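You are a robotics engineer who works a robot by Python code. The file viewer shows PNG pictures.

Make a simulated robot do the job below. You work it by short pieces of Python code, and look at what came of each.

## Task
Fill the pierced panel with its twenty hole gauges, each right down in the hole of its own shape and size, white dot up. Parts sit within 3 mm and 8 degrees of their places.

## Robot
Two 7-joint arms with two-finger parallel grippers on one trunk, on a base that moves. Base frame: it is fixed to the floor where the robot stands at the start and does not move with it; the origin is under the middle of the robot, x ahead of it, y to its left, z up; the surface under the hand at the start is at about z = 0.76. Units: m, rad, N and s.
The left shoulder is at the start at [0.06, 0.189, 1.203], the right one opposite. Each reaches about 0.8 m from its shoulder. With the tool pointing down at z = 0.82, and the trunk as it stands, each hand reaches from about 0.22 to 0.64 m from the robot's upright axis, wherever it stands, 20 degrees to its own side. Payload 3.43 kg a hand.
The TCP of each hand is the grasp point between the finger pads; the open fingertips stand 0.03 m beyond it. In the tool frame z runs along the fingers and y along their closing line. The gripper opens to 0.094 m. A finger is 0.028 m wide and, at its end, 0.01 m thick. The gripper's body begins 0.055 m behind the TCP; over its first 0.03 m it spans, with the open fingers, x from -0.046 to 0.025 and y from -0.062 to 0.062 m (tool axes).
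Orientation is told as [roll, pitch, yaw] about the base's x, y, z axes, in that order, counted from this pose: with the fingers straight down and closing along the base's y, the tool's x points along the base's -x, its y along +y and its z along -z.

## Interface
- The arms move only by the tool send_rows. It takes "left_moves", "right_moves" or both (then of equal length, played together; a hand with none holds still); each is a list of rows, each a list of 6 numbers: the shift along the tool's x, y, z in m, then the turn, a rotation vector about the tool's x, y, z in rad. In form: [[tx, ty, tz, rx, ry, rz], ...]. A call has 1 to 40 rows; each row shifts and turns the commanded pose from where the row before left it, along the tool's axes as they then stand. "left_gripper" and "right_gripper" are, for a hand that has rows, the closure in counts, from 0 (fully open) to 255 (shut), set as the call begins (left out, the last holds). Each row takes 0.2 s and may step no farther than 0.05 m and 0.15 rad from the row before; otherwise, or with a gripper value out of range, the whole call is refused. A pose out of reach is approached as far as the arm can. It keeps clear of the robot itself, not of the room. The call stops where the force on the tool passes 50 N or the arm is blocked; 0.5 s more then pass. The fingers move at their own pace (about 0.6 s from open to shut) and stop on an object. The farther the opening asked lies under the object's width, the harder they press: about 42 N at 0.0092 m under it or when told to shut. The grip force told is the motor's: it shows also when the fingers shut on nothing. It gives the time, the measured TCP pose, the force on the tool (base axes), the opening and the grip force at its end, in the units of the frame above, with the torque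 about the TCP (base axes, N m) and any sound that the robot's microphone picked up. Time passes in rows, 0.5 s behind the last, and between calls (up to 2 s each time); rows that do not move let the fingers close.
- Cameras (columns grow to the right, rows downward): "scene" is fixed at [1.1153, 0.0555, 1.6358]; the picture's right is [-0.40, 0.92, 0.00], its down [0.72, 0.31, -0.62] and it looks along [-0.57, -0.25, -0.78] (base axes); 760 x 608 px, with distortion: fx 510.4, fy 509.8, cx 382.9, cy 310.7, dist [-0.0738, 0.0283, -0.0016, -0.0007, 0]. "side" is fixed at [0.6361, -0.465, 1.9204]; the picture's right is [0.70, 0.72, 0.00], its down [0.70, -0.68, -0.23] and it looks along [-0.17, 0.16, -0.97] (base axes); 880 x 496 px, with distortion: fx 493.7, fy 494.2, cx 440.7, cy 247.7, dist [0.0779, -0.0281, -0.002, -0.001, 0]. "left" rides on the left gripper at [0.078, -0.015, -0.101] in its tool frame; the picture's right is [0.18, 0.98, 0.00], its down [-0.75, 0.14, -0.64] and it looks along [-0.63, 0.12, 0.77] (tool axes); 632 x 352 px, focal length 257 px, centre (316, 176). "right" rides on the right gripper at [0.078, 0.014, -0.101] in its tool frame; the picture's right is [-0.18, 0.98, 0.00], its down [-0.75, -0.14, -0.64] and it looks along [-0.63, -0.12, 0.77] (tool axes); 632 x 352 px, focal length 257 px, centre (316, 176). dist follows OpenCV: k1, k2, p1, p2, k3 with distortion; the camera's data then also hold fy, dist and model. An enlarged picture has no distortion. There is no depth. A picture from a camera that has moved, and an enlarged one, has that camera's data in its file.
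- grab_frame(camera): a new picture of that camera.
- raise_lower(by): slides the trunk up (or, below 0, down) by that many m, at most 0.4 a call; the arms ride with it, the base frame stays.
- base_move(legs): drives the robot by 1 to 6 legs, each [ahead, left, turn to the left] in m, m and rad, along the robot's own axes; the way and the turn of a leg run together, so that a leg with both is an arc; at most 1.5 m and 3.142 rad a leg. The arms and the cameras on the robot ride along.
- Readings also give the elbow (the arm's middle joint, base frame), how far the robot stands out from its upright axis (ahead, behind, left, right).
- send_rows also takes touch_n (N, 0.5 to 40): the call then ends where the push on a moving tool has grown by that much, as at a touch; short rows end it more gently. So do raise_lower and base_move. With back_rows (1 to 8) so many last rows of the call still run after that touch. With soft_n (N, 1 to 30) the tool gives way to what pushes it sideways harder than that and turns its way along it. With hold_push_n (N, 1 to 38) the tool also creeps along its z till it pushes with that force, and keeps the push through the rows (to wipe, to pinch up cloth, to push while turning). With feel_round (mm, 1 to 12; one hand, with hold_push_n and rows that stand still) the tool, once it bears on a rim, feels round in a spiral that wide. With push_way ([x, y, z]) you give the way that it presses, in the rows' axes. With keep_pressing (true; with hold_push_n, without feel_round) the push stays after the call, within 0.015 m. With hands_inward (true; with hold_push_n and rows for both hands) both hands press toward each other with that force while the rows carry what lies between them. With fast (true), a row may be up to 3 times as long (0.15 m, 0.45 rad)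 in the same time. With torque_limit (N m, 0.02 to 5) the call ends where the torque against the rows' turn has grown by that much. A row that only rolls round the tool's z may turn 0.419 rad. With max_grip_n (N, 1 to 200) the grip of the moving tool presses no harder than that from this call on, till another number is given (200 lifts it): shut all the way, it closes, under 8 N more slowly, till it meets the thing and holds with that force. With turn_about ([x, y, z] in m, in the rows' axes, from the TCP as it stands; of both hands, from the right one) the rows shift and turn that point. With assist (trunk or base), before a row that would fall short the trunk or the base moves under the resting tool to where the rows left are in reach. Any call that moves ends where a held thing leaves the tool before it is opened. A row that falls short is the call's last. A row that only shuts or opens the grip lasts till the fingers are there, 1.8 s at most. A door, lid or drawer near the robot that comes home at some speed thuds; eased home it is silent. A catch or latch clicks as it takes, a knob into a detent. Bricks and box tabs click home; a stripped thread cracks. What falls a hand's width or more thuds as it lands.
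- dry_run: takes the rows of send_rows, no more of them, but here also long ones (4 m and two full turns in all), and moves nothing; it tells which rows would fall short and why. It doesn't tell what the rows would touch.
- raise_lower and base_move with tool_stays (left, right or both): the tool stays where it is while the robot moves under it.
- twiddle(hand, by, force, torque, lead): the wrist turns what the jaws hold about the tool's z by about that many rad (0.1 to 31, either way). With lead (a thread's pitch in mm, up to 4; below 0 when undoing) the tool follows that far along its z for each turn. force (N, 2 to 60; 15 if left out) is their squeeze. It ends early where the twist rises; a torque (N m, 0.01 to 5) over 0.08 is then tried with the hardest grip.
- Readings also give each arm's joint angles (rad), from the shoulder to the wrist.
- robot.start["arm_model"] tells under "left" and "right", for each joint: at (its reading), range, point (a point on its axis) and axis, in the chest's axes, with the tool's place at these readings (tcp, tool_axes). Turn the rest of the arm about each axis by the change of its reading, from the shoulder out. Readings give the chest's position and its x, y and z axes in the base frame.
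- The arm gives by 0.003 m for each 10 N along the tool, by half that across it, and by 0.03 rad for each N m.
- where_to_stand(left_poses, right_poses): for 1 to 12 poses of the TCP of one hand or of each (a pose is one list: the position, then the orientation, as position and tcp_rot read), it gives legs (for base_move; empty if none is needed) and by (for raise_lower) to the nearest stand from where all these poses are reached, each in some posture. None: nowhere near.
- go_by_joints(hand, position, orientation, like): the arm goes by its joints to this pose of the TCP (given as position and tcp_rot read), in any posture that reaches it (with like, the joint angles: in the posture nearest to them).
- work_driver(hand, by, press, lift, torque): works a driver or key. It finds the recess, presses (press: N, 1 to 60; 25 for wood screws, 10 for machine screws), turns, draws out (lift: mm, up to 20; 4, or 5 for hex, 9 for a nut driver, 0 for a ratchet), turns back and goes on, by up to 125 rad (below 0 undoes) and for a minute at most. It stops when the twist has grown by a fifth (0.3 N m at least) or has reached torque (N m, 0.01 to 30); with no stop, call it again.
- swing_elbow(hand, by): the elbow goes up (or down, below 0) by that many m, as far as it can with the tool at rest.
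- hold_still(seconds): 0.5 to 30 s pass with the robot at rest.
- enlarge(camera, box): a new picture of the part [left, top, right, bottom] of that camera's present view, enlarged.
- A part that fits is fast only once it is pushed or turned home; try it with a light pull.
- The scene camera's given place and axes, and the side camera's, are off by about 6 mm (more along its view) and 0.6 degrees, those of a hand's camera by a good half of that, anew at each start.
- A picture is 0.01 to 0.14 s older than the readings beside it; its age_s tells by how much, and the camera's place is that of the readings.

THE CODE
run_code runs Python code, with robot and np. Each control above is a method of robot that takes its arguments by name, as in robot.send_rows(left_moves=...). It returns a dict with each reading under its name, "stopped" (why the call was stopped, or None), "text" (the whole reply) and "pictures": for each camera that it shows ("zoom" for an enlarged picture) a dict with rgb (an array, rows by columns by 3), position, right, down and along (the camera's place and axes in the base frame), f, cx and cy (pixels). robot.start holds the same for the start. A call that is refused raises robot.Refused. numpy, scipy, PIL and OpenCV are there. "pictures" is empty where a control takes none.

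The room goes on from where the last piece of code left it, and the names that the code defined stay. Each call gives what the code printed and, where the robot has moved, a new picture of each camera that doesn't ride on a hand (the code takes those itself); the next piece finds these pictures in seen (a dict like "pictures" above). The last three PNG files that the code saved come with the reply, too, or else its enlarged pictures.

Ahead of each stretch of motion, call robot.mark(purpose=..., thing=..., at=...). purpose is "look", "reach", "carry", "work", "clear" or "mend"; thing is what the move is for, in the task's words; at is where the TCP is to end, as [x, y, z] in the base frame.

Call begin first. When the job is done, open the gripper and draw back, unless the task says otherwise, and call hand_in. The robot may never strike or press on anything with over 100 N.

Request:
begin()

```text
The code runs in /workdir/runs/start0.
clock: 0.0
left_position: [0.4924, 0.1945, 0.9561]
left_tcp_rot: [0.001, 0.003, -0.001]
left_contact_force: [0.6, -0.2, 0.7]
left_moment: [0.02, -0.04, -0.04]
left_grip_width: 0.0936
left_grip_force: 0.1
left_joint angles: [0.016, 0.7, 0.356, 1.529, 0.0, 0.559, -0.016]
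left_elbow: [0.3172, 0.1934, 1.3727]
right_position: [0.3217, -0.4341, 1.0456]
right_tcp_rot: [0.0, 0.001, 0.001]
right_contact_force: [0.7, 0.1, 0.1]
right_moment: [0.02, 0.0, 0.0]
right_grip_width: 0.0944
right_grip_force: 0.0
right_joint angles: [0.752, 0.283, 0.419, 1.829, 0.0, 0.609, -0.752]
right_elbow: [0.1863, -0.3058, 1.4527]
trunk travel left (down, up): [-0.775, 0.215]
robot x, y, heading: [-0.0001, 0.0018, 0.002]
stands out: [0.538, 0.23, 0.257, 0.495]
chest position: [0.0028, -0.0014, 1.2026]
chest axes: [[1.0, 0.0, -0.0016], [0.0, 1.0, 0.0007], [0.0016, -0.0007, 1.0]]
at 0 s; pictures: scene, side
```

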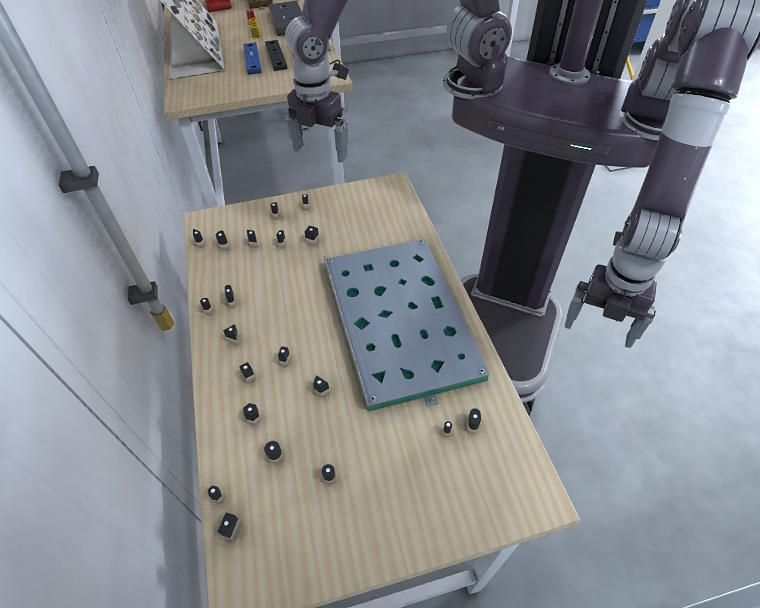

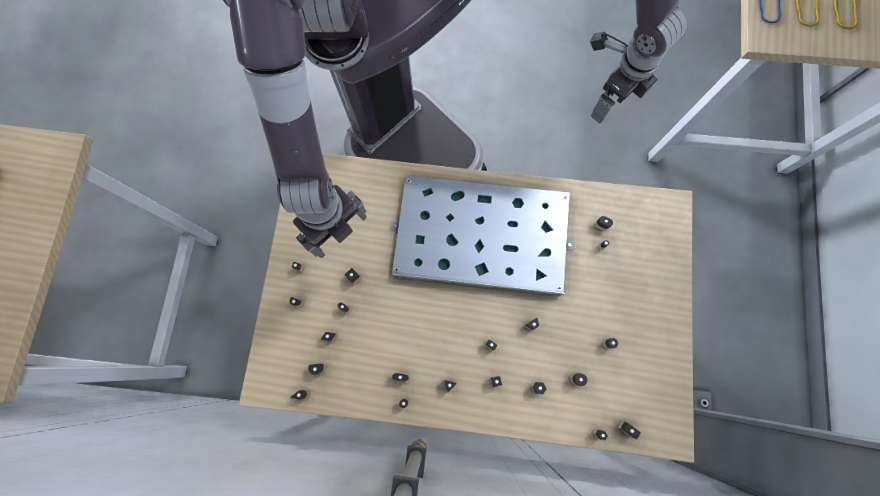

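```python
import cv2, json, os
from PIL import Image
print(robot.start.keys())
for k,v in robot.start.items():
    if k not in ('pictures','text'): print(k, v)
for c,p in robot.start['pictures'].items():
    print(c, {k:(v if k!='rgb' else v.shape) for k,v in p.items()})
r=robot.enlarge(camera='side', box=[385,165,585,305])
print(r['text'])
p=r['pictures']['zoom']; print({k:(v if k!='rgb' else v.shape) for k,v in p.items()})
Image.fromarray(p['rgb']).save('z1.png')
```

```text
dict_keys(['stopped', 'text', 'clock', 'left_position', 'left_tcp_rot', 'left_contact_force', 'left_moment', 'left_grip_width', 'left_grip_force', 'left_joint angles', 'left_elbow', 'right_position', 'right_tcp_rot', 'right_contact_force', 'right_moment', 'right_grip_width', 'right_grip_force', 'right_joint angles', 'right_elbow', 'trunk travel left (down, up)', 'robot x, y, heading', 'stands out', 'chest position', 'chest axes', 'pictures', 'arm_model'])
stopped None
clock 0.0
left_position [0.4924, 0.1945, 0.9561]
left_tcp_rot [0.001, 0.003, -0.001]
left_contact_force [0.6, -0.2, 0.7]
left_moment [0.02, -0.04, -0.04]
left_grip_width 0.0936
left_grip_force 0.1
left_joint angles [0.016, 0.7, 0.356, 1.529, 0.0, 0.559, -0.016]
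left_elbow [0.3172, 0.1934, 1.3727]
right_position [0.3217, -0.4341, 1.0456]
right_tcp_rot [0.0, 0.001, 0.001]
right_contact_force [0.7, 0.1, 0.1]
right_moment [0.02, 0.0, 0.0]
right_grip_width 0.0944
right_grip_force 0.0
right_joint angles [0.752, 0.283, 0.419, 1.829, 0.0, 0.609, -0.752]
right_elbow [0.1863, -0.3058, 1.4527]
trunk travel left (down, up) [-0.775, 0.215]
robot x, y, heading [-0.0001, 0.0018, 0.002]
stands out [0.538, 0.23, 0.257, 0.495]
chest position [0.0028, -0.0014, 1.2026]
chest axes [[1.0, 0.0, -0.0016], [0.0, 1.0, 0.0007], [0.0016, -0.0007, 1.0]]
arm_model {'left': {'at': [0.01553, 0.69918, 0.35552, 1.52804, -0.00017, 0.55816, -0.01553], 'range': [[-2.25147, 2.25147], [-0.31416, 2.70526], [-0.45379, 1.65806], [0.03491, 2.56563], [-2.86234, 2.86234], [-2.00713, 0.95993], [-3.00197, 3.00197]], 'point': [[0.0582, 0.1896, -0.0996], [0.058, 0.1896, 0.0004], [0.16, 0.1913, 0.122], [0.3151, 0.1938, 0.1705], [0.3905, 0.1949, 0.1156], [0.4882, 0.1963, -0.0402], [0.4884, 0.1963, -0.1102]], 'axis': [[-0.0016, 0.0007, 1.0], [-0.0155, 0.9999, -0.0007], [-0.0155, 0.9999, -0.0007], [-0.0155, 0.9999, -0.0007], [-0.5315, -0.0077, 0.847], [-0.0154, 0.9999, -0.0006], [-0.0023, 0.0006, 1.0]], 'slides': [False, False, False, False, False, False, False], 'tcp': [0.4887, 0.1962, -0.2452], 'tool_axes': [[-1.0, 0.0, -0.0023], [0.0, 1.0, -0.0006], [0.0023, -0.0006, -1.0]]}, 'right': {'at': [0.75136, 0.28327, 0.41975, 1.82893, 0.0007, 0.60912, -0.75206], 'range': [[-2.25147, 2.25147], [-0.31416, 2.70526], [-0.45379, 1.65806], [0.03491, 2.56563], [-2.86234, 2.86234], [-2.00713, 0.95993], [-3.00197, 3.00197]], 'point': [[0.0582, -0.1881, -0.0994], [0.058, -0.188, 0.0006], [0.0902, -0.2182, 0.1531], [0.1844, -0.3063, 0.252], [0.2414, -0.3596, 0.2011], [0.3186, -0.4315, 0.0504],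 [0.3188, -0.4316, -0.0196]], 'axis': [[0.0016, -0.0007, -1.0], [0.6827, 0.7307, 0.0006], [0.6827, 0.7307, 0.0006], [0.6827, 0.7307, 0.0006], [0.4197, -0.3914, -0.8189], [0.6831, 0.7303, 0.001], [0.0022, -0.0007, -1.0]], 'slides': [False, False, False, False, False, False, False], 'tcp': [0.3191, -0.4317, -0.1546], 'tool_axes': [[-1.0, 0.0, -0.0022], [0.0, 1.0, -0.0007], [0.0022, -0.0007, -1.0]]}}
scene {'position': array([1.1153, 0.0555, 1.6358]), 'right': array([-0.4006,  0.9163,  0.    ]), 'down': array([ 0.7171,  0.3135, -0.6225]), 'along': array([-0.5703, -0.2494, -0.7826]), 'f': 510.4, 'cx': 382.9, 'cy': 310.7, 'fy': 509.8, 'dist': array([-0.0738,  0.0283, -0.0016, -0.0007,  0.    ]), 'model': 'radial', 'age_s': 0.091, 'rgb': (608, 760, 3)}
right {'position': array([ 0.2433, -0.4171,  1.1476]), 'right': array([0.1828, 0.9831, 0.0014]), 'down': array([ 0.7544, -0.1412,  0.6411]), 'along': array([ 0.6305, -0.1161, -0.7675]), 'f': 257.1, 'cx': 316.0, 'cy': 176.0, 'age_s': 0.121, 'rgb': (352, 632, 3)}
left {'position': array([0.4143, 0.1801, 1.0571]), 'right': array([-0.1844,  0.9829,  0.0018]), 'down': array([0.7549, 0.1404, 0.6406]), 'along': array([ 0.6294,  0.1195, -0.7678]), 'f': 257.1, 'cx': 316.0, 'cy': 176.0, 'age_s': 0.099, 'rgb': (352, 632, 3)}
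side {'position': array([ 0.6361, -0.465 ,  1.9204]), 'right': array([0.6953, 0.7187, 0.    ]), 'down': array([ 0.6991, -0.6763, -0.2322]), 'along': array([-0.1669,  0.1614, -0.9727]), 'f': 493.7, 'cx': 440.7, 'cy': 247.7, 'fy': 494.2, 'dist': array([ 0.0779, -0.0281, -0.002 , -0.001 ,  0.    ]), 'model': 'radial', 'age_s': 0.121, 'rgb': (496, 880, 3)}
3.57 times; it has an f, cx and cy of its own
{'position': array([ 0.6361, -0.465 ,  1.9204]), 'right': array([0.6953, 0.7187, 0.    ]), 'down': array([ 0.6991, -0.6763, -0.2322]), 'along': array([-0.1669,  0.1614, -0.9727]), 'f': 1760.1, 'cx': 283.3, 'cy': 293.2, 'age_s': 0.121, 'rgb': (497, 880, 3)}
at 0 s; pictures: z1.png
```

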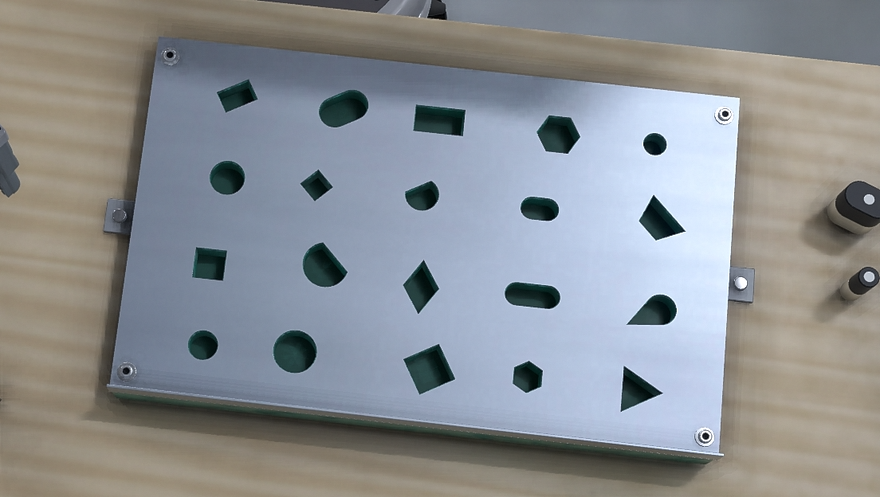

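```python
def zoom(cam, box, name=None):
    r=robot.enlarge(camera=cam, box=box)
    p=r['pictures']['zoom']
    if name: Image.fromarray(p['rgb']).save(name)
    return p
z=zoom('side',[270,245,420,420],'z1.png')
z=zoom('side',[420,300,650,450],'z2.png')
z=zoom('scene',[180,180,360,324],'z3.png')
```

```text
at 0 s; pictures: z1.png, z2.png, z3.png
```

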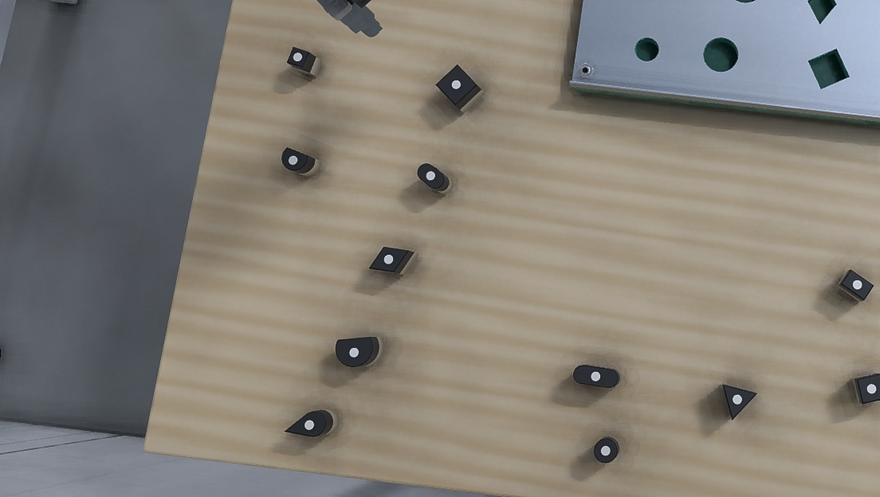

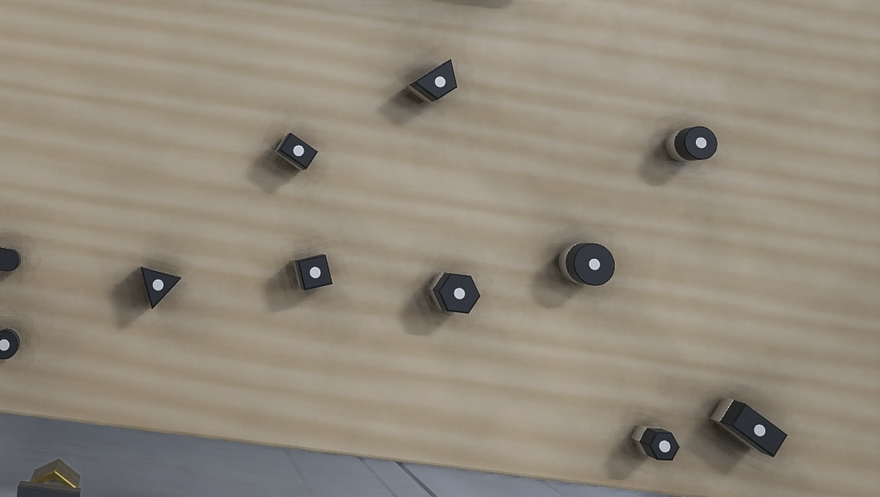

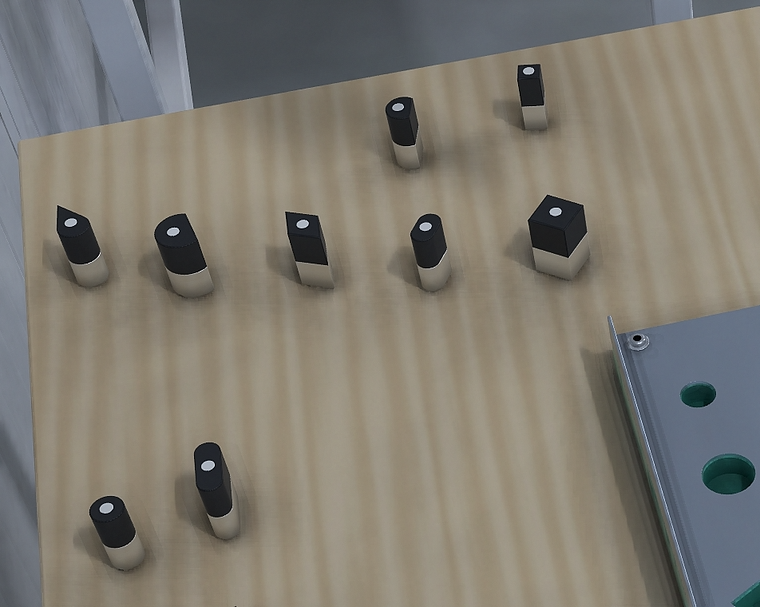

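```python
Image.fromarray(robot.start['pictures']['left']['rgb']).save('l.png')
Image.fromarray(robot.start['pictures']['right']['rgb']).save('r.png')
z=zoom('scene',[190,320,360,456],'z3.png')
```

```text
at 0 s; pictures: l.png, r.png, z3.png
```

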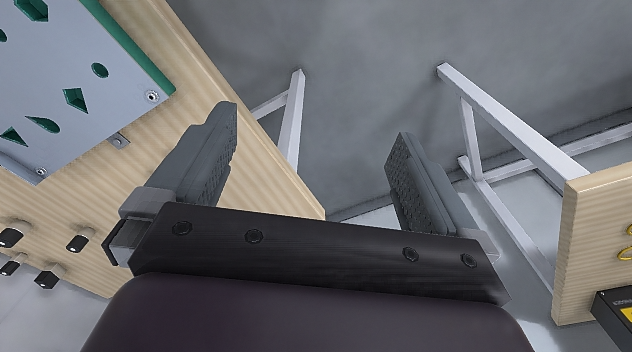

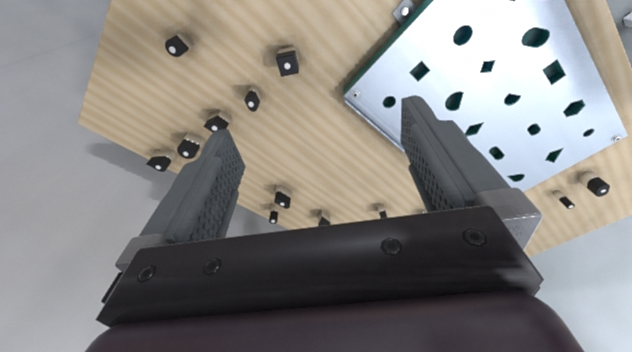

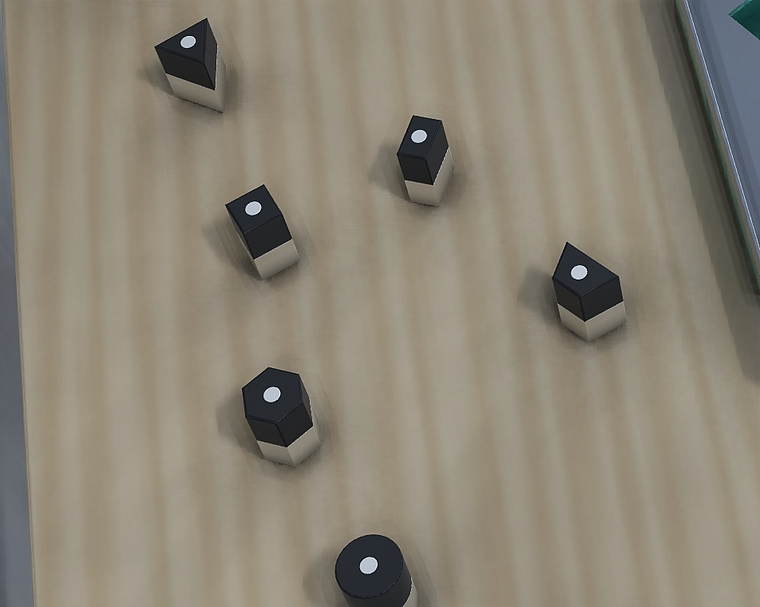

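```python
import pickle
from scipy.spatial.transform import Rotation as Rot
from scipy.optimize import least_squares
def camR(p): 
    M=np.array([p['right'],p['down'],p['along']],float)
    U,_,Vt=np.linalg.svd(M); return U@Vt
def proj(p,X):
    X=np.atleast_2d(X); c=(X-p['position'])@camR(p).T
    x=c[:,0]/c[:,2]; y=c[:,1]/c[:,2]
    if 'dist' in p and p['dist'] is not None:
        k1,k2,p1,p2,k3=p['dist']; r2=x*x+y*y; s=1+k1*r2+k2*r2**2+k3*r2**3
        x,y=x*s+2*p1*x*y+p2*(r2+2*x*x), y*s+p1*(r2+2*y*y)+2*p2*x*y
    return np.c_[p['f']*x+p['cx'], p.get('fy',p['f'])*y+p['cy']]
def ray(p,uv):
    uv=np.atleast_2d(np.array(uv,float))
    K=np.array([[p['f'],0,p['cx']],[0,p.get('fy',p['f']),p['cy']],[0,0,1]])
    if 'dist' in p and p['dist'] is not None:
        n=cv2.undistortPoints(uv.reshape(-1,1,2),K,np.array(p['dist'],float)).reshape(-1,2)
    else: n=(uv-[p['cx'],p['cy']])/[K[0,0],K[1,1]]
    return np.c_[n,np.ones(len(n))]@camR(p)
def onz(p,uv,z):
    d=ray(p,uv); t=(z-p['position'][2])/d[:,2]
    return p['position']+d*t[:,None]
def tri(ps,uvs):
    A=np.zeros((3,3)); b=np.zeros(3)
    for p,uv in zip(ps,uvs):
        d=ray(p,uv)[0]; d/=np.linalg.norm(d); M=np.eye(3)-np.outer(d,d); A+=M; b+=M@p['position']
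    X=np.linalg.solve(A,b); return X,[float(np.linalg.norm(proj(p,X)[0]-uv)) for p,uv in zip(ps,uvs)]
S=robot.start['pictures']; side=S['side']; scene=S['scene']
dots_side=[(296,266),(294,301),(351,275),(342,307),(327,336),(315,369),(299,395),(399,377),(403,404),(450,385),(491,345),(496,382),(533,324),(540,389),(580,380),(612,343),(602,435),(632,431),(605,222),(606,244)]
dots_scene=[(305,197),(274,205),(311,230),(280,234),(251,233),(221,235),(197,233),(228,291),(205,301),(232,330),(284,351),(246,367),(319,381),(250,408),(272,447),(328,470),(214,491),(226,523),(474,415),(448,425)]
for a,b in zip(dots_side,dots_scene):
    X,e=tri([side,scene],[a,b]); print(X.round(4),np.round(e,1))
for nm,a,b in [('screw',(409,181),(422,241)),('screw',(562,198),(483,371)),('screw',(558,288),(374,398)),('screw',(398,270),(331,260))]:
    X,e=tri([side,scene],[a,b]); print(nm,X.round(4),np.round(e,1))
for a,b in [((692,191),(579,519)),((240,404),(185,212))]:
    X,e=tri([side,scene],[a,b]); print('corner',X.round(4),np.round(e,1))
print(onz(side,[(692,191),(240,404),(693,461),(330,155),(290,151)],0.76))
```

```text
[ 0.2408 -0.5473  0.7942] [0.7 0.6]
[ 0.3005 -0.603   0.7956] [0.5 0.4]
[ 0.3453 -0.4713  0.7959] [0.4 0.4]
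[ 0.3857 -0.5346  0.7938] [0.5 0.5]
[ 0.4111 -0.6009  0.7943] [0.6 0.6]
[ 0.446  -0.6655  0.7937] [1.1 1. ]
[ 0.4631 -0.725   0.7931] [1.4 1.2]
[ 0.5881 -0.5461  0.794 ] [0.6 0.6]
[ 0.634  -0.5766  0.7948] [1.6 1.5]
[ 0.6769 -0.4763  0.7978] [1.3 1.4]
[ 0.6794 -0.3512  0.7992] [1.3 1.4]
[ 0.742  -0.3996  0.7997] [1.4 1.5]
[ 0.7132 -0.2525  0.8041] [0.5 0.6]
[ 0.8167 -0.3417  0.8058] [1.6 1.8]
[ 0.8643 -0.266   0.8041] [1.2 1.5]
[ 0.8609 -0.1577  0.8043] [0.7 0.9]
[ 0.9703 -0.3153  0.8008] [1.5 1.8]
[ 1.0063 -0.2652  0.8071] [1.3 1.6]
[0.6669 0.0368 0.8093] [0.2 0.3]
[7.034e-01 1.000e-04 8.077e-01] [0.4 0.5]
screw [ 0.2675 -0.2153  0.7885] [0.8 0.8]
screw [0.5547 0.0224 0.7816] [0.9 1.2]
screw [ 0.6971 -0.1476  0.7876] [0.9 1.1]
screw [ 0.4101 -0.3848  0.7888] [0.6 0.6]
corner [0.761  0.2569 0.7735] [0.5 0.7]
corner [ 0.3817 -0.8371  0.7576] [1.3 1.1]
[[ 0.76177812  0.26663692  0.76      ]
 [ 0.38418503 -0.83814827  0.76      ]
 [ 1.15065444 -0.21062656  0.76      ]
 [ 0.07230633 -0.30603992  0.76      ]
 [-0.00411562 -0.37091397  0.76      ]]
at 0 s; pictures: none, as the robot has not moved
```

```python
def zoom_at(cam,uv,times=6):
    W,H={'side':(880,496),'scene':(760,608),'left':(632,352),'right':(632,352)}[cam]
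    w,h=W/times,H/times
    l=min(max(uv[0]-w/2,0),W-w); t=min(max(uv[1]-h/2,0),H-h)
    return robot.enlarge(camera=cam,box=[int(round(l)),int(round(t)),int(round(l+w)),int(round(t+h))])['pictures']['zoom']
GZ={'side':[],'scene':[]}
for i in range(20):
    GZ['side'].append(zoom_at('side',dots_side[i])); GZ['scene'].append(zoom_at('scene',dots_scene[i]))
def undist_px(src,uv,dst):
    d=ray(src,uv); return proj(dst,src['position']+d)
def crop(p,uv,r,scale=1):
    M=np.array([[scale,0,r*scale-uv[0]*scale],[0,scale,r*scale-uv[1]*scale]],float)
    return cv2.warpAffine(p['rgb'],M,(int(2*r*scale),int(2*r*scale)),flags=cv2.INTER_CUBIC)
for cam,ds,src,r in (('side',dots_side,side,80),('scene',dots_scene,scene,110)):
    tiles=[]
    for i in range(20):
        uv=undist_px(src,ds[i],GZ[cam][i])[0]
        t=crop(GZ[cam][i],uv+(np.array([0,20]) if cam=='scene' else 0),r,140/r).copy()
        cv2.putText(t,str(i),(5,25),0,0.8,(255,0,0),2); tiles.append(t)
    Image.fromarray(np.vstack([np.hstack(tiles[j*5:j*5+5]) for j in range(4)])).save(f'g_{cam}.png')
print(GZ['side'][0]['f'],GZ['scene'][0]['f'])
```

```text
3004.4 2983.0
at 0 s; pictures: g_side.png, g_scene.png
```

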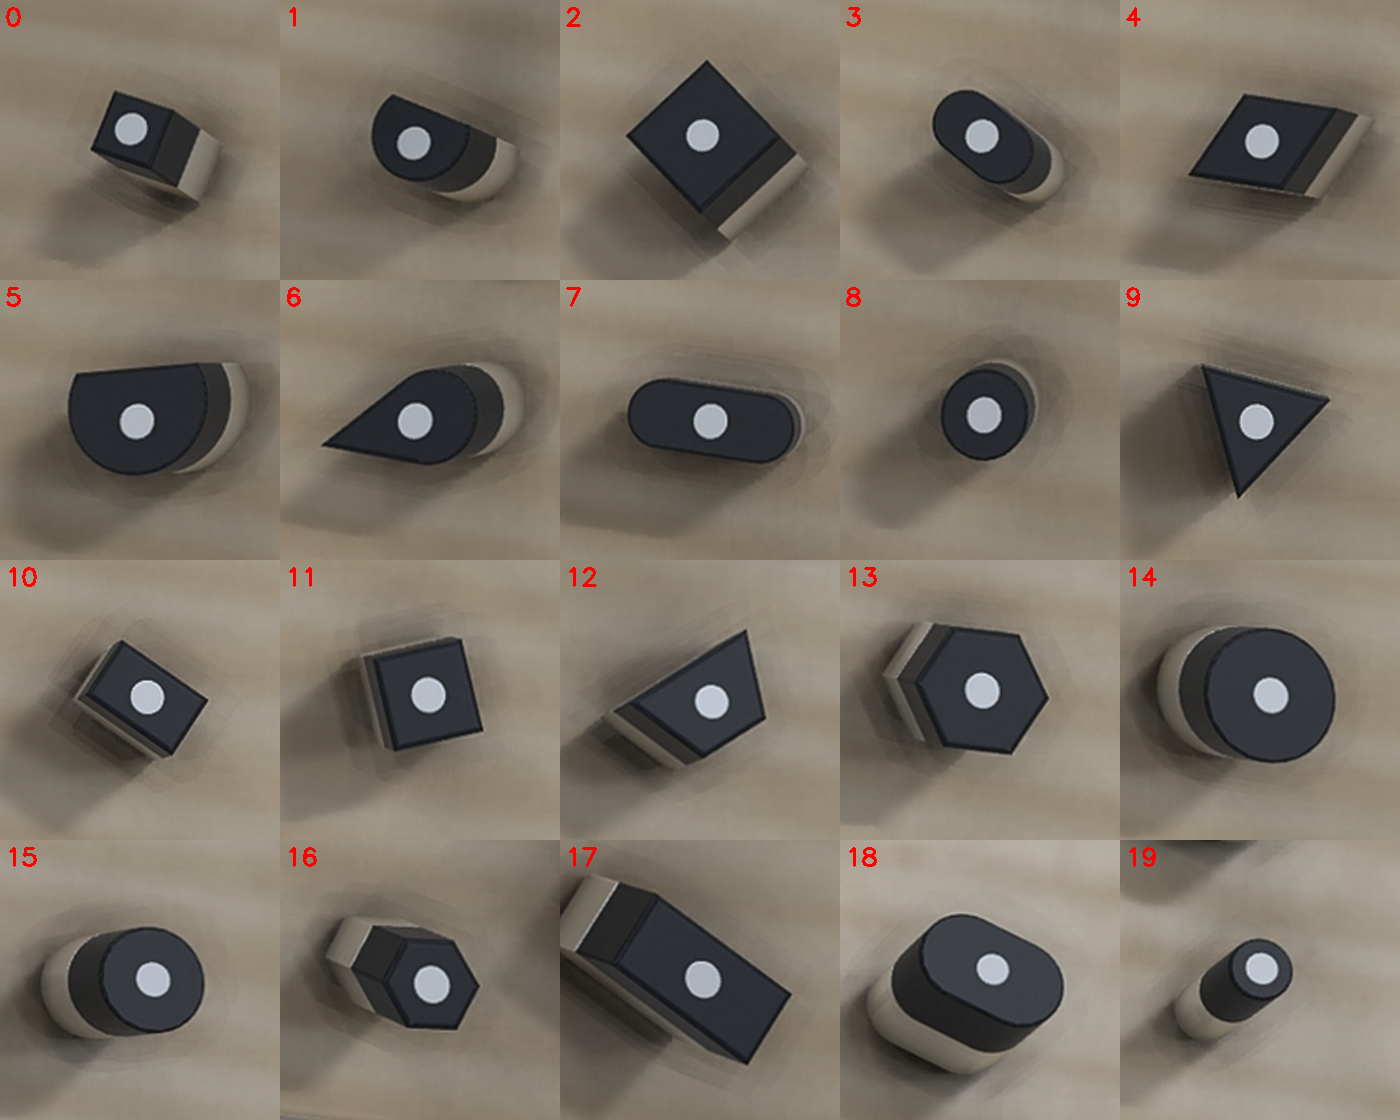

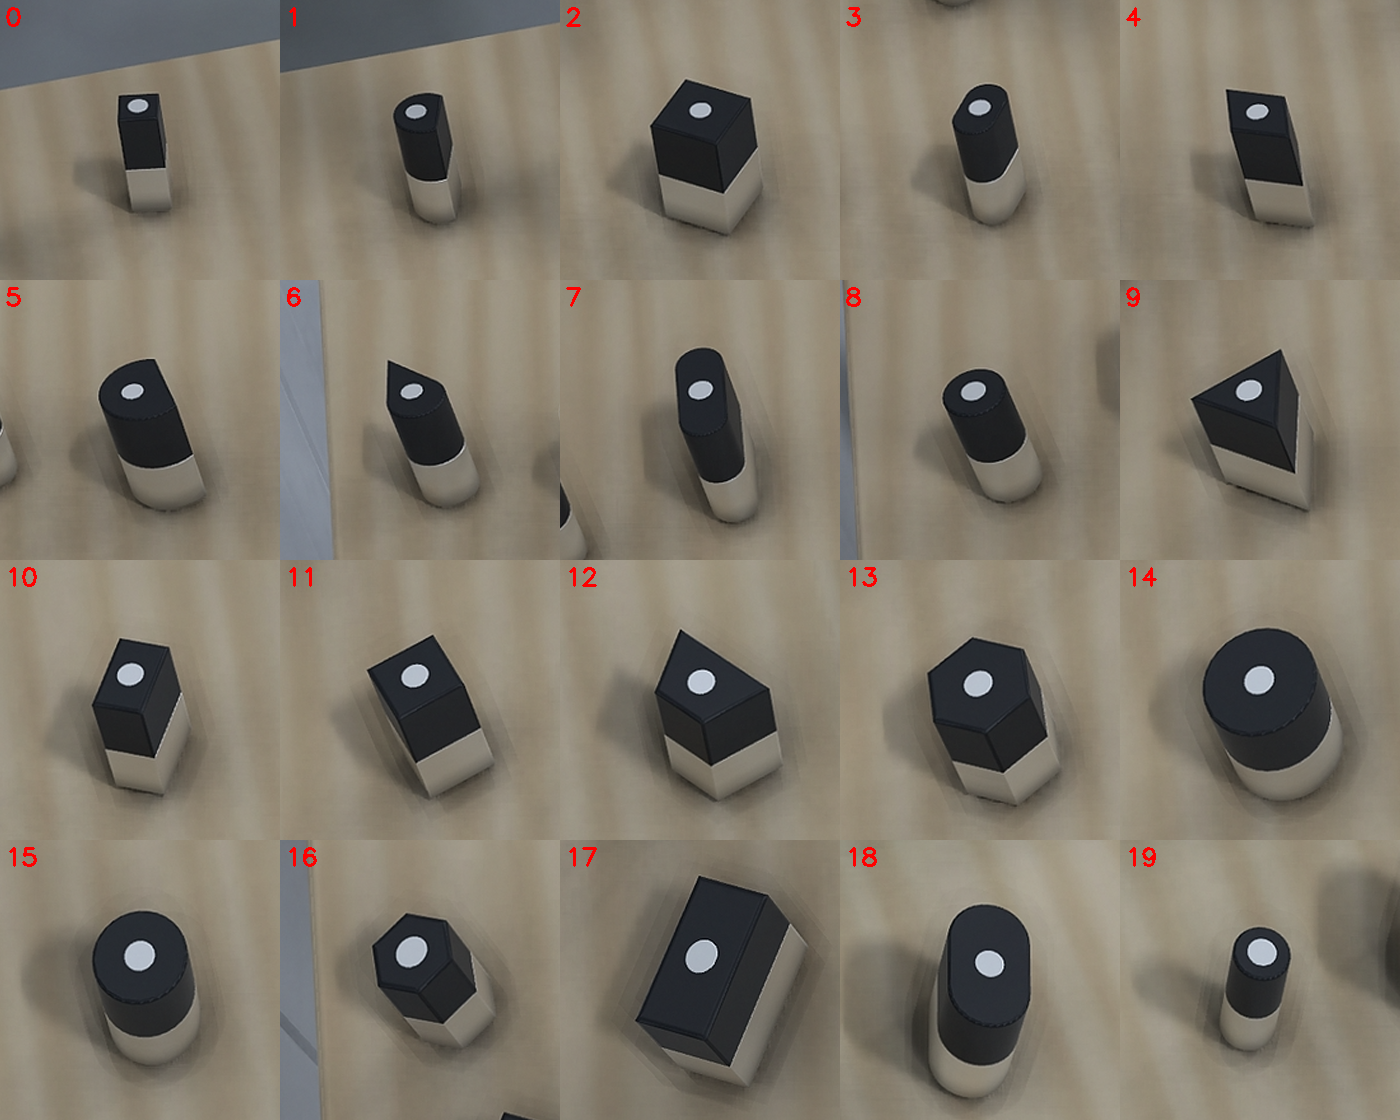

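```python
from scipy import ndimage as ndi
from skimage import measure
```

```text
Traceback (most recent call last):
  File "code6", line 3, in <module>
    from skimage import measure
ModuleNotFoundError: No module named 'skimage'
at 0 s; pictures: none, as the robot has not moved
```

```python
from scipy import ndimage as ndi
names=['sq_s','D_s','sq_l','slot_s','rhomb','D_l','drop','slot_long','circ_ms','tri','rect_s','sq_m','trap','hex_l','circ_l','circ_m','hex_s','rect_l','slot_wide','circ_s']
zp=zoom('side',[385,165,585,305])
hz={10:(237,95),18:(343,107),17:(439,120),13:(558,134),19:(654,143),15:(227,177),0:(317,185),1:(422,195),3:(539,208),12:(660,219),11:(209,264),5:(324,265),4:(421,286),7:(532,295),6:(655,311),8:(203,344),14:(295,351),2:(429,369),16:(527,376),9:(637,389)}
H0=np.array([onz(zp,hz[i],0.786)[0] for i in range(20)])
HZ={'side':[],'scene':[]}
for i in range(20):
    for cam,src in (('side',side),('scene',scene)):
        HZ[cam].append(zoom_at(cam,proj(src,H0[i])[0]))
for cam,r in (('side',70),('scene',80)):
    tiles=[]
    for i in range(20):
        uv=proj(HZ[cam][i],H0[i])[0]
        t=crop(HZ[cam][i],uv,r,140/r).copy()
        cv2.putText(t,str(i),(5,25),0,0.8,(255,0,0),2); tiles.append(t)
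    Image.fromarray(np.vstack([np.hstack(tiles[j*5:j*5+5]) for j in range(4)])).save(f'h_{cam}.png')
z=zoom('scene',[310,225,510,425],'z3.png')
```

```text
at 0 s; pictures: h_side.png, h_scene.png, z3.png
```

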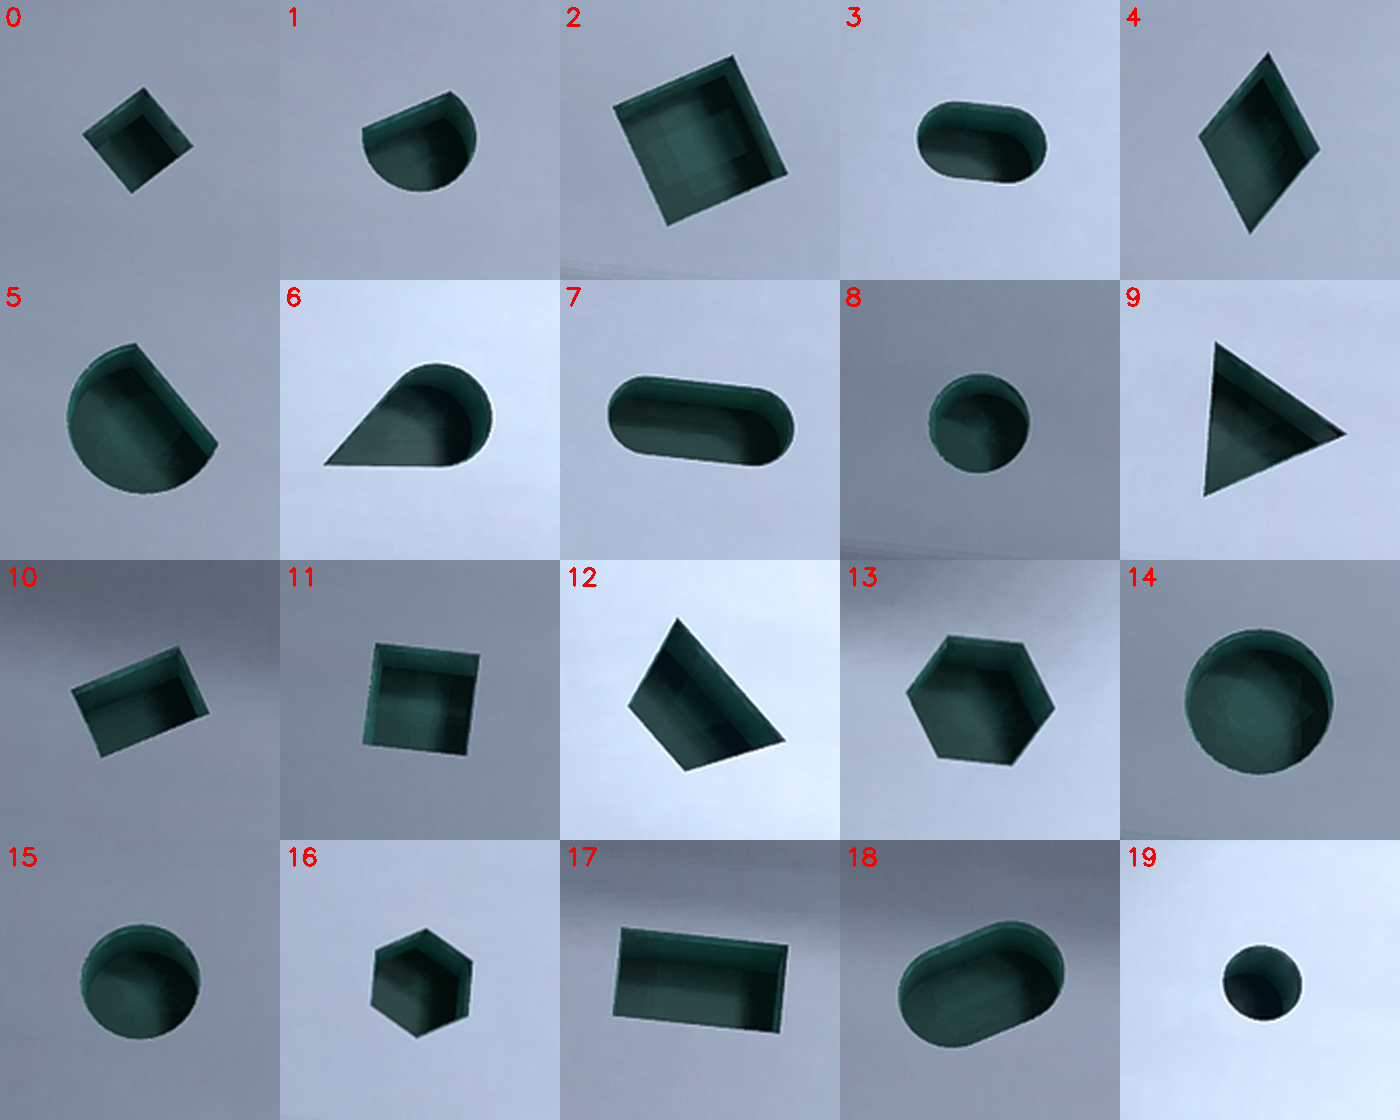

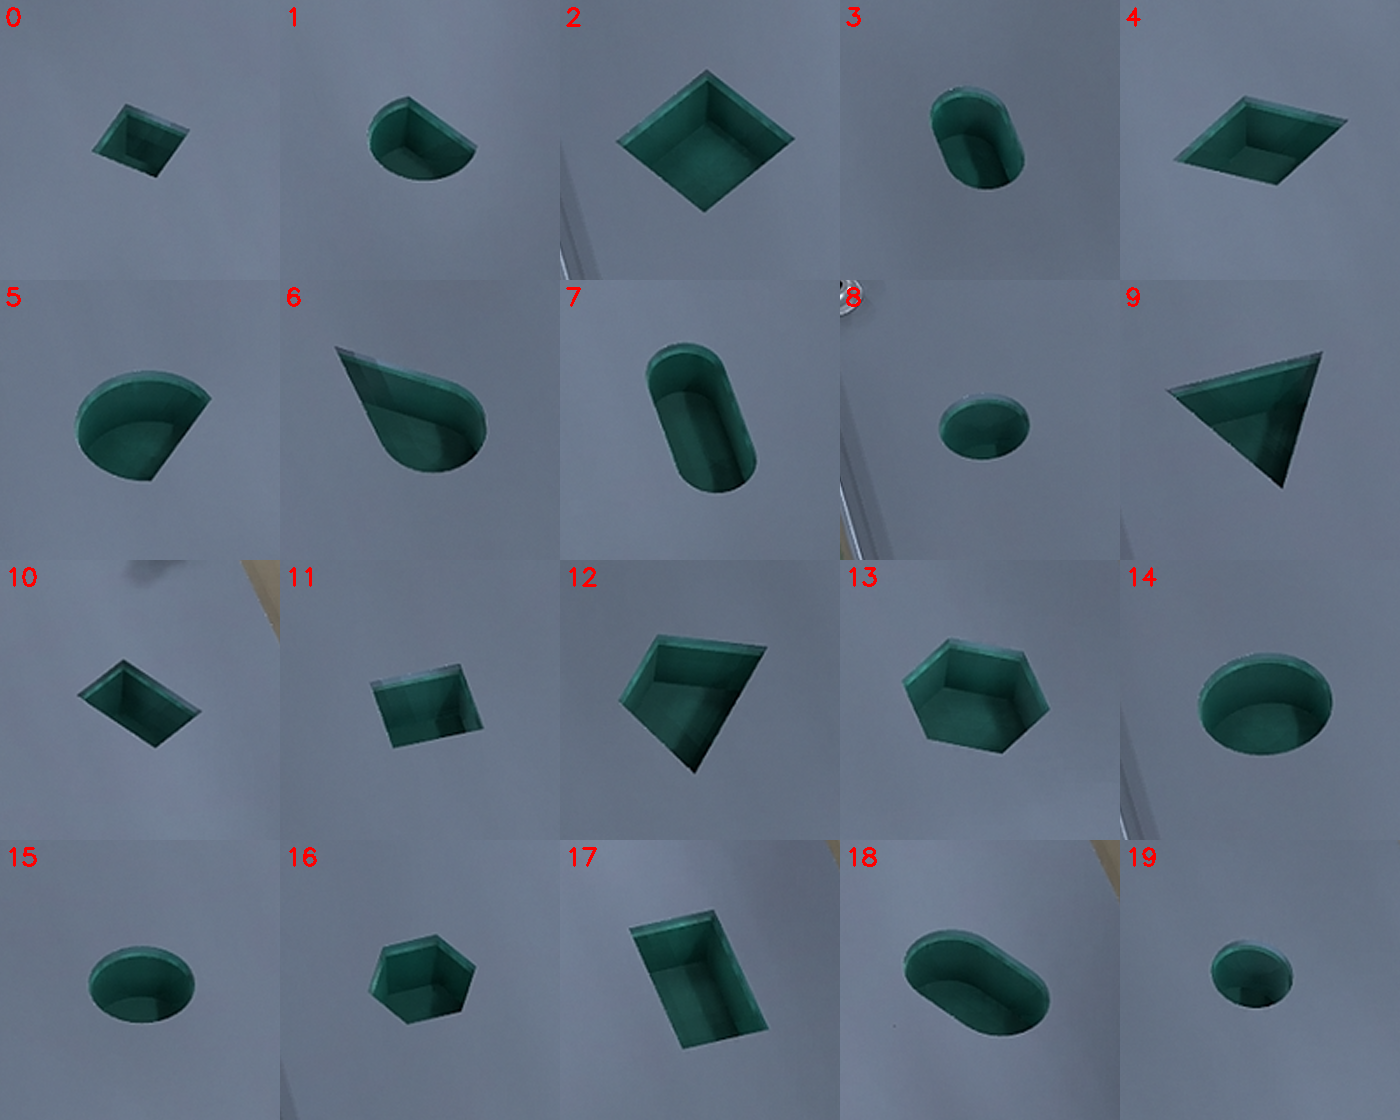

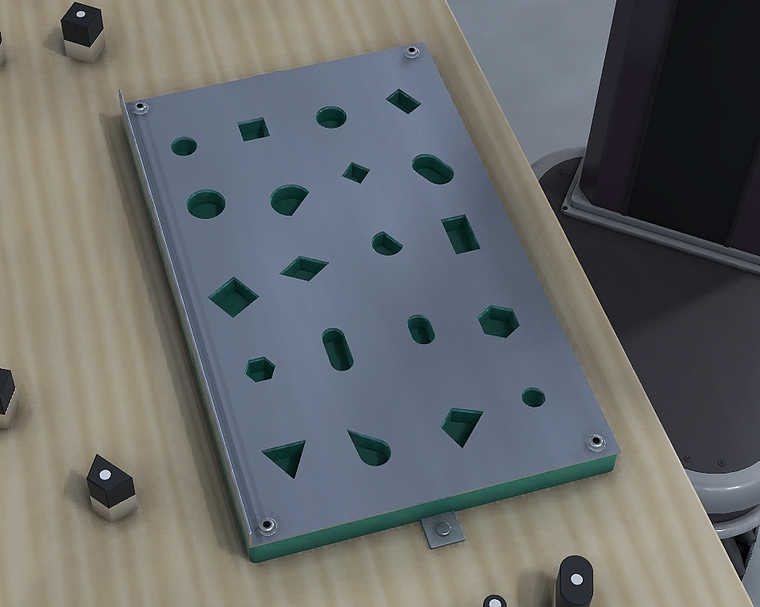

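```python
def gray(p): return p['rgb'].astype(np.float32).mean(2)
def samp(img,uv):  # continuous px convention (centre of first pixel = 0.5)
    uv=np.asarray(uv); return ndi.map_coordinates(img,[uv[...,1]-0.5,uv[...,0]-0.5],order=1,mode='nearest')
def find_dot(p,X,rad=0.003,search=0.006):
    g=gray(p); uv=proj(p,X)[0]; d=np.linalg.norm(X-p['position']); s=p['f']/d
    R=int((search+rad*1.6)*s)+3
    x0,y0=int(uv[0])-R,int(uv[1])-R; x1,y1=x0+2*R,y0+2*R
    x0=max(x0,0);y0=max(y0,0); w=g[y0:y1,x0:x1]
    if w.size<50: return None
    lo=np.percentile(w,3); hi=np.percentile(w,99.7); best=None
    for fr in (0.5,0.35,0.25):
        lab,n=ndi.label(w>lo+(hi-lo)*fr)
        for k in range(1,n+1):
            m=lab==k; a=m.sum()
            if a<0.25*np.pi*(rad*s)**2 or a>1.8*np.pi*(rad*s)**2: continue
            if m[0].any() or m[-1].any() or m[:,0].any() or m[:,-1].any(): continue
            c=np.array(ndi.center_of_mass(m))[::-1]+[x0,y0]; e=np.linalg.norm(c-uv)
            if best is None or e<best[0]: best=(e,m)
        if best is not None: break
    if best is None: return None
    m=best[1]; k=max(2,int(0.0005*s)); md=ndi.binary_dilation(m,iterations=k); ring=ndi.binary_dilation(md,iterations=2)&~md
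    lo=np.median(w[ring]); hi=np.median(w[m]); wt=np.clip(((w-lo)/(hi-lo)-0.2)/0.6,0,1)*md
    c=np.array(ndi.center_of_mass(wt))[::-1]+[x0+0.5,y0+0.5]
    return c, wt.sum()
G0=np.array([tri([side,scene],[a,b])[0] for a,b in zip(dots_side,dots_scene)])
DOT={c:[find_dot(GZ[c][i],G0[i]) for i in range(20)] for c in GZ}
for i in range(20):
    X,e=tri([GZ['side'][i],GZ['scene'][i]],[DOT['side'][i][0],DOT['scene'][i][0]]); G0[i]=X
    d=np.linalg.norm(X-side['position']); cosv=(side['position'][2]-X[2])/d; ca=(X-side['position'])@side['along']/d
    print(i,X.round(4),np.round(e,1),'dot dia',round(2*np.sqrt(DOT['side'][i][1]/np.pi*ca**3/cosv)*d/GZ['side'][i]['f']*1000,2))
zoom('right',[140,20,320,180],'z1.png'); zoom('right',[340,0,632,200],'z2.png'); z=zoom('left',[0,0,200,200],'z3.png')
```

```text
0 [ 0.2394 -0.5475  0.7972] [2.1 1.8] dot dia 7.07
1 [ 0.3006 -0.6042  0.7964] [2.7 2.4] dot dia 7.06
2 [ 0.3459 -0.4703  0.7986] [1.9 1.8] dot dia 7.05
3 [ 0.3864 -0.5335  0.7978] [3.  2.8] dot dia 7.07
4 [ 0.4122 -0.6006  0.7966] [3.6 3.3] dot dia 7.06
5 [ 0.4468 -0.6663  0.7957] [4.6 4.1] dot dia 7.06
6 [ 0.4637 -0.726   0.7948] [5.5 4.8] dot dia 7.05
7 [ 0.5898 -0.544   0.7984] [5.  4.9] dot dia 7.02
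8 [ 0.6348 -0.5757  0.7981] [6. 6.] dot dia 7.03
9 [ 0.6774 -0.4777  0.8   ] [5.2 5.5] dot dia 7.02
10 [ 0.681  -0.3509  0.8024] [3.9 4.3] dot dia 7.0
11 [ 0.7431 -0.3985  0.8021] [5.2 5.7] dot dia 7.01
12 [ 0.7152 -0.2511  0.8046] [3.1 3.6] dot dia 7.0
13 [ 0.8173 -0.3407  0.8037] [5.5 6.3] dot dia 7.02
14 [ 0.8656 -0.2644  0.8056] [5.3 6.4] dot dia 7.02
15 [ 0.8622 -0.1566  0.8078] [3.8 4.8] dot dia 7.03
Traceback (most recent call last):
  File "code8", line 29, in <module>
    X,e=tri([GZ['side'][i],GZ['scene'][i]],[DOT['side'][i][0],DOT['scene'][i][0]]); G0[i]=X
                                            ~~~~~~~~~~~~~~^^^
TypeError: 'NoneType' object is not subscriptable
at 0 s; pictures: none, as the robot has not moved
```

```python
DOT={c:[find_dot(GZ[c][i],G0[i],rad=0.0035,search=0.009) for i in range(20)] for c in GZ}
print([[i for i in range(20) if DOT[c][i] is None] for c in DOT])
for i in range(15,20):
    if DOT['side'][i] is None or DOT['scene'][i] is None: continue
    X,e=tri([GZ['side'][i],GZ['scene'][i]],[DOT['side'][i][0],DOT['scene'][i][0]]); G0[i]=X; print(i,X.round(4),np.round(e,1))
zoom('right',[140,20,320,180],'z1.png'); zoom('right',[340,0,632,200],'z2.png'); z=zoom('left',[0,0,200,200],'z3.png')
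```

```text
[[], []]
15 [ 0.8622 -0.1566  0.8078] [3.8 4.8]
16 [ 0.9713 -0.315   0.8058] [8.  9.7]
17 [ 1.0066 -0.2646  0.8072] [7.8 9.9]
18 [0.6677 0.0402 0.8091] [0.4 0.5]
19 [0.7025 0.0011 0.8089] [0.1 0.1]
at 0 s; pictures: z1.png, z2.png, z3.png
```

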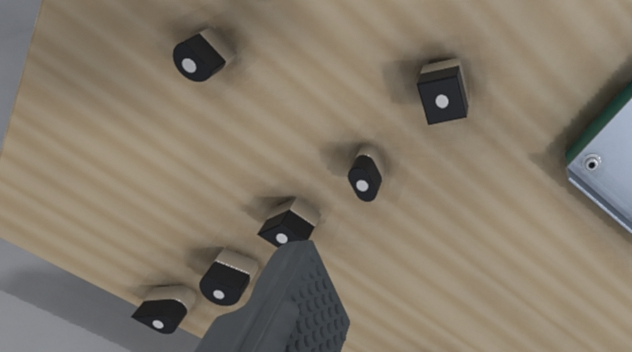

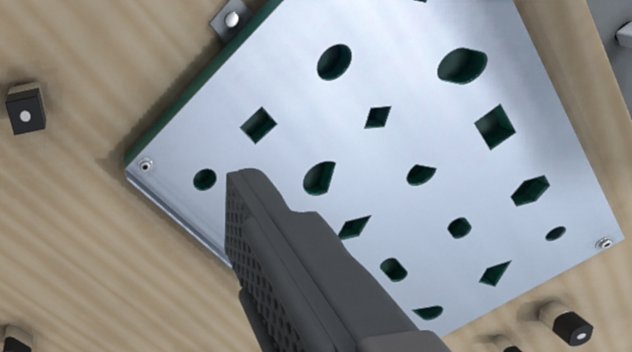

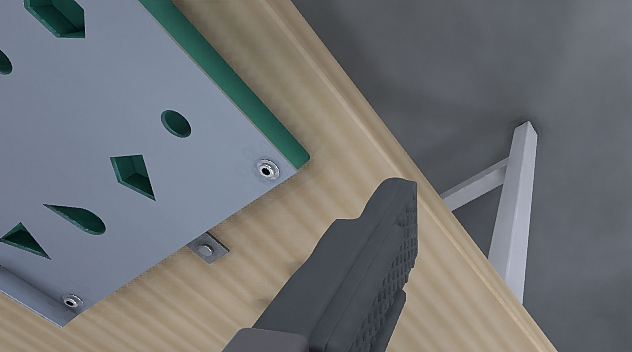

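```python
def hole_outline(p,C,z,rmax=0.026,n=180):
    # radial search for the outermost fall from the plate's grey; returns pixel points
    g=p['rgb'][...,0].astype(np.float32)
    th=np.arange(n)*2*np.pi/n; rr=np.arange(0.002,rmax,0.00005)
    P=np.stack([C[0]+np.outer(np.cos(th),rr),C[1]+np.outer(np.sin(th),rr),np.full((n,len(rr)),z)],-1)
    uv=proj(p,P.reshape(-1,3)).reshape(n,len(rr),2); v=samp(g,uv)
    px=np.linalg.norm(C-p['position'])/p['f']; k=max(3,int(px/0.00005))
    out=[]
    for j in range(n):
        a=v[j]; bg0=np.percentile(a,85)
        idx=np.where(a>0.6*bg0+0.4*a[:10].mean())[0]
        if len(idx)==0: continue
        i0=idx[0]
        if i0+8*k>=len(rr): continue
        bg=np.median(a[i0+5*k:i0+9*k])
        below=np.where(a[:i0+5*k]<0.88*bg)[0]
        if len(below)==0: continue
        i1=below[-1]; lo=a[max(0,i1-int(1.5*k))]; mid=(lo+bg)/2
        b=np.where(a[:i1+2*k]<mid)[0]
        if len(b)==0: continue
        i=b[-1]; f=(mid-a[i])/(a[i+1]-a[i]+1e-6); f=min(max(f,0),1)
        out.append(uv[j,i]*(1-f)+uv[j,i+1]*f)
    return np.array(out)
def centroid(P):
    x,y=P[:,0],P[:,1]; x1,y1=np.roll(x,-1),np.roll(y,-1); c=x*y1-x1*y; A=c.sum()/2
    return np.array([((x+x1)*c).sum(),((y+y1)*c).sum()])/(6*A),abs(A)
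HO={c:[hole_outline(HZ[c][i],H0[i],0.786) for i in range(20)] for c in HZ}
HC={c:[] for c in HZ}
for c in HZ:
    tiles=[]
    for i in range(20):
        P=onz(HZ[c][i],HO[c][i],0.786); cc,A=centroid(P[:,:2]); HC[c].append(proj(HZ[c][i],np.r_[cc,0.786])[0])
        uv=HC[c][i]; r=70; t=crop(HZ[c][i],uv-0.5,r,2).copy()
        for q in HO[c][i]: cv2.circle(t,tuple(np.round((q-uv+r)*2).astype(int)),1,(255,0,0),-1)
        tiles.append(t)
    Image.fromarray(np.vstack([np.hstack(tiles[j*5:j*5+5]) for j in range(4)])).save(f'h_{c}.png')
for i in range(20):
    X,e=tri([HZ['side'][i],HZ['scene'][i]],[HC['side'][i],HC['scene'][i]]); H0[i]=X; print(i,X.round(4),np.round(e,1))
```

```text
0 [ 0.403  -0.2085  0.7851] [0.5 0.5]
1 [ 0.4586 -0.1628  0.7862] [0.4 0.4]
2 [ 0.5444 -0.243   0.7854] [1.6 1.7]
3 [ 0.5192 -0.1131  0.7874] [0.3 0.3]
4 [ 0.5015 -0.2078  0.7856] [1.  1.1]
5 [ 0.4462 -0.2447  0.7847] [1.  1.1]
6 [ 0.6216 -0.1091  0.7882] [0.8 1. ]
7 [ 0.5571 -0.1592  0.7869] [0.9 1. ]
8 [ 0.429  -0.3385  0.7832] [1.5 1.6]
9 [ 0.6483 -0.1565  0.7878] [1.5 1.8]
10 [ 0.3199 -0.2029  0.7849] [0. 0.]
11 [ 0.3921 -0.2974  0.7835] [1.1 1.1]
12 [ 0.5808 -0.0621  0.7889] [0.2 0.3]
13 [ 0.4917 -0.0667  0.7879] [0.2 0.3]
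14 [ 0.4744 -0.298   0.784 ] [1.5 1.6]
15 [ 0.3572 -0.2478  0.7844] [0.6 0.6]
16 [ 0.593  -0.2006  0.7864] [1.5 1.7]
17 [ 0.4285 -0.117   0.7867] [0. 0.]
18 [ 0.3771 -0.1575  0.7859] [0.1 0.1]
19 [ 0.542  -0.0253  0.7889] [0.4 0.5]
at 0 s; pictures: h_side.png, h_scene.png
```

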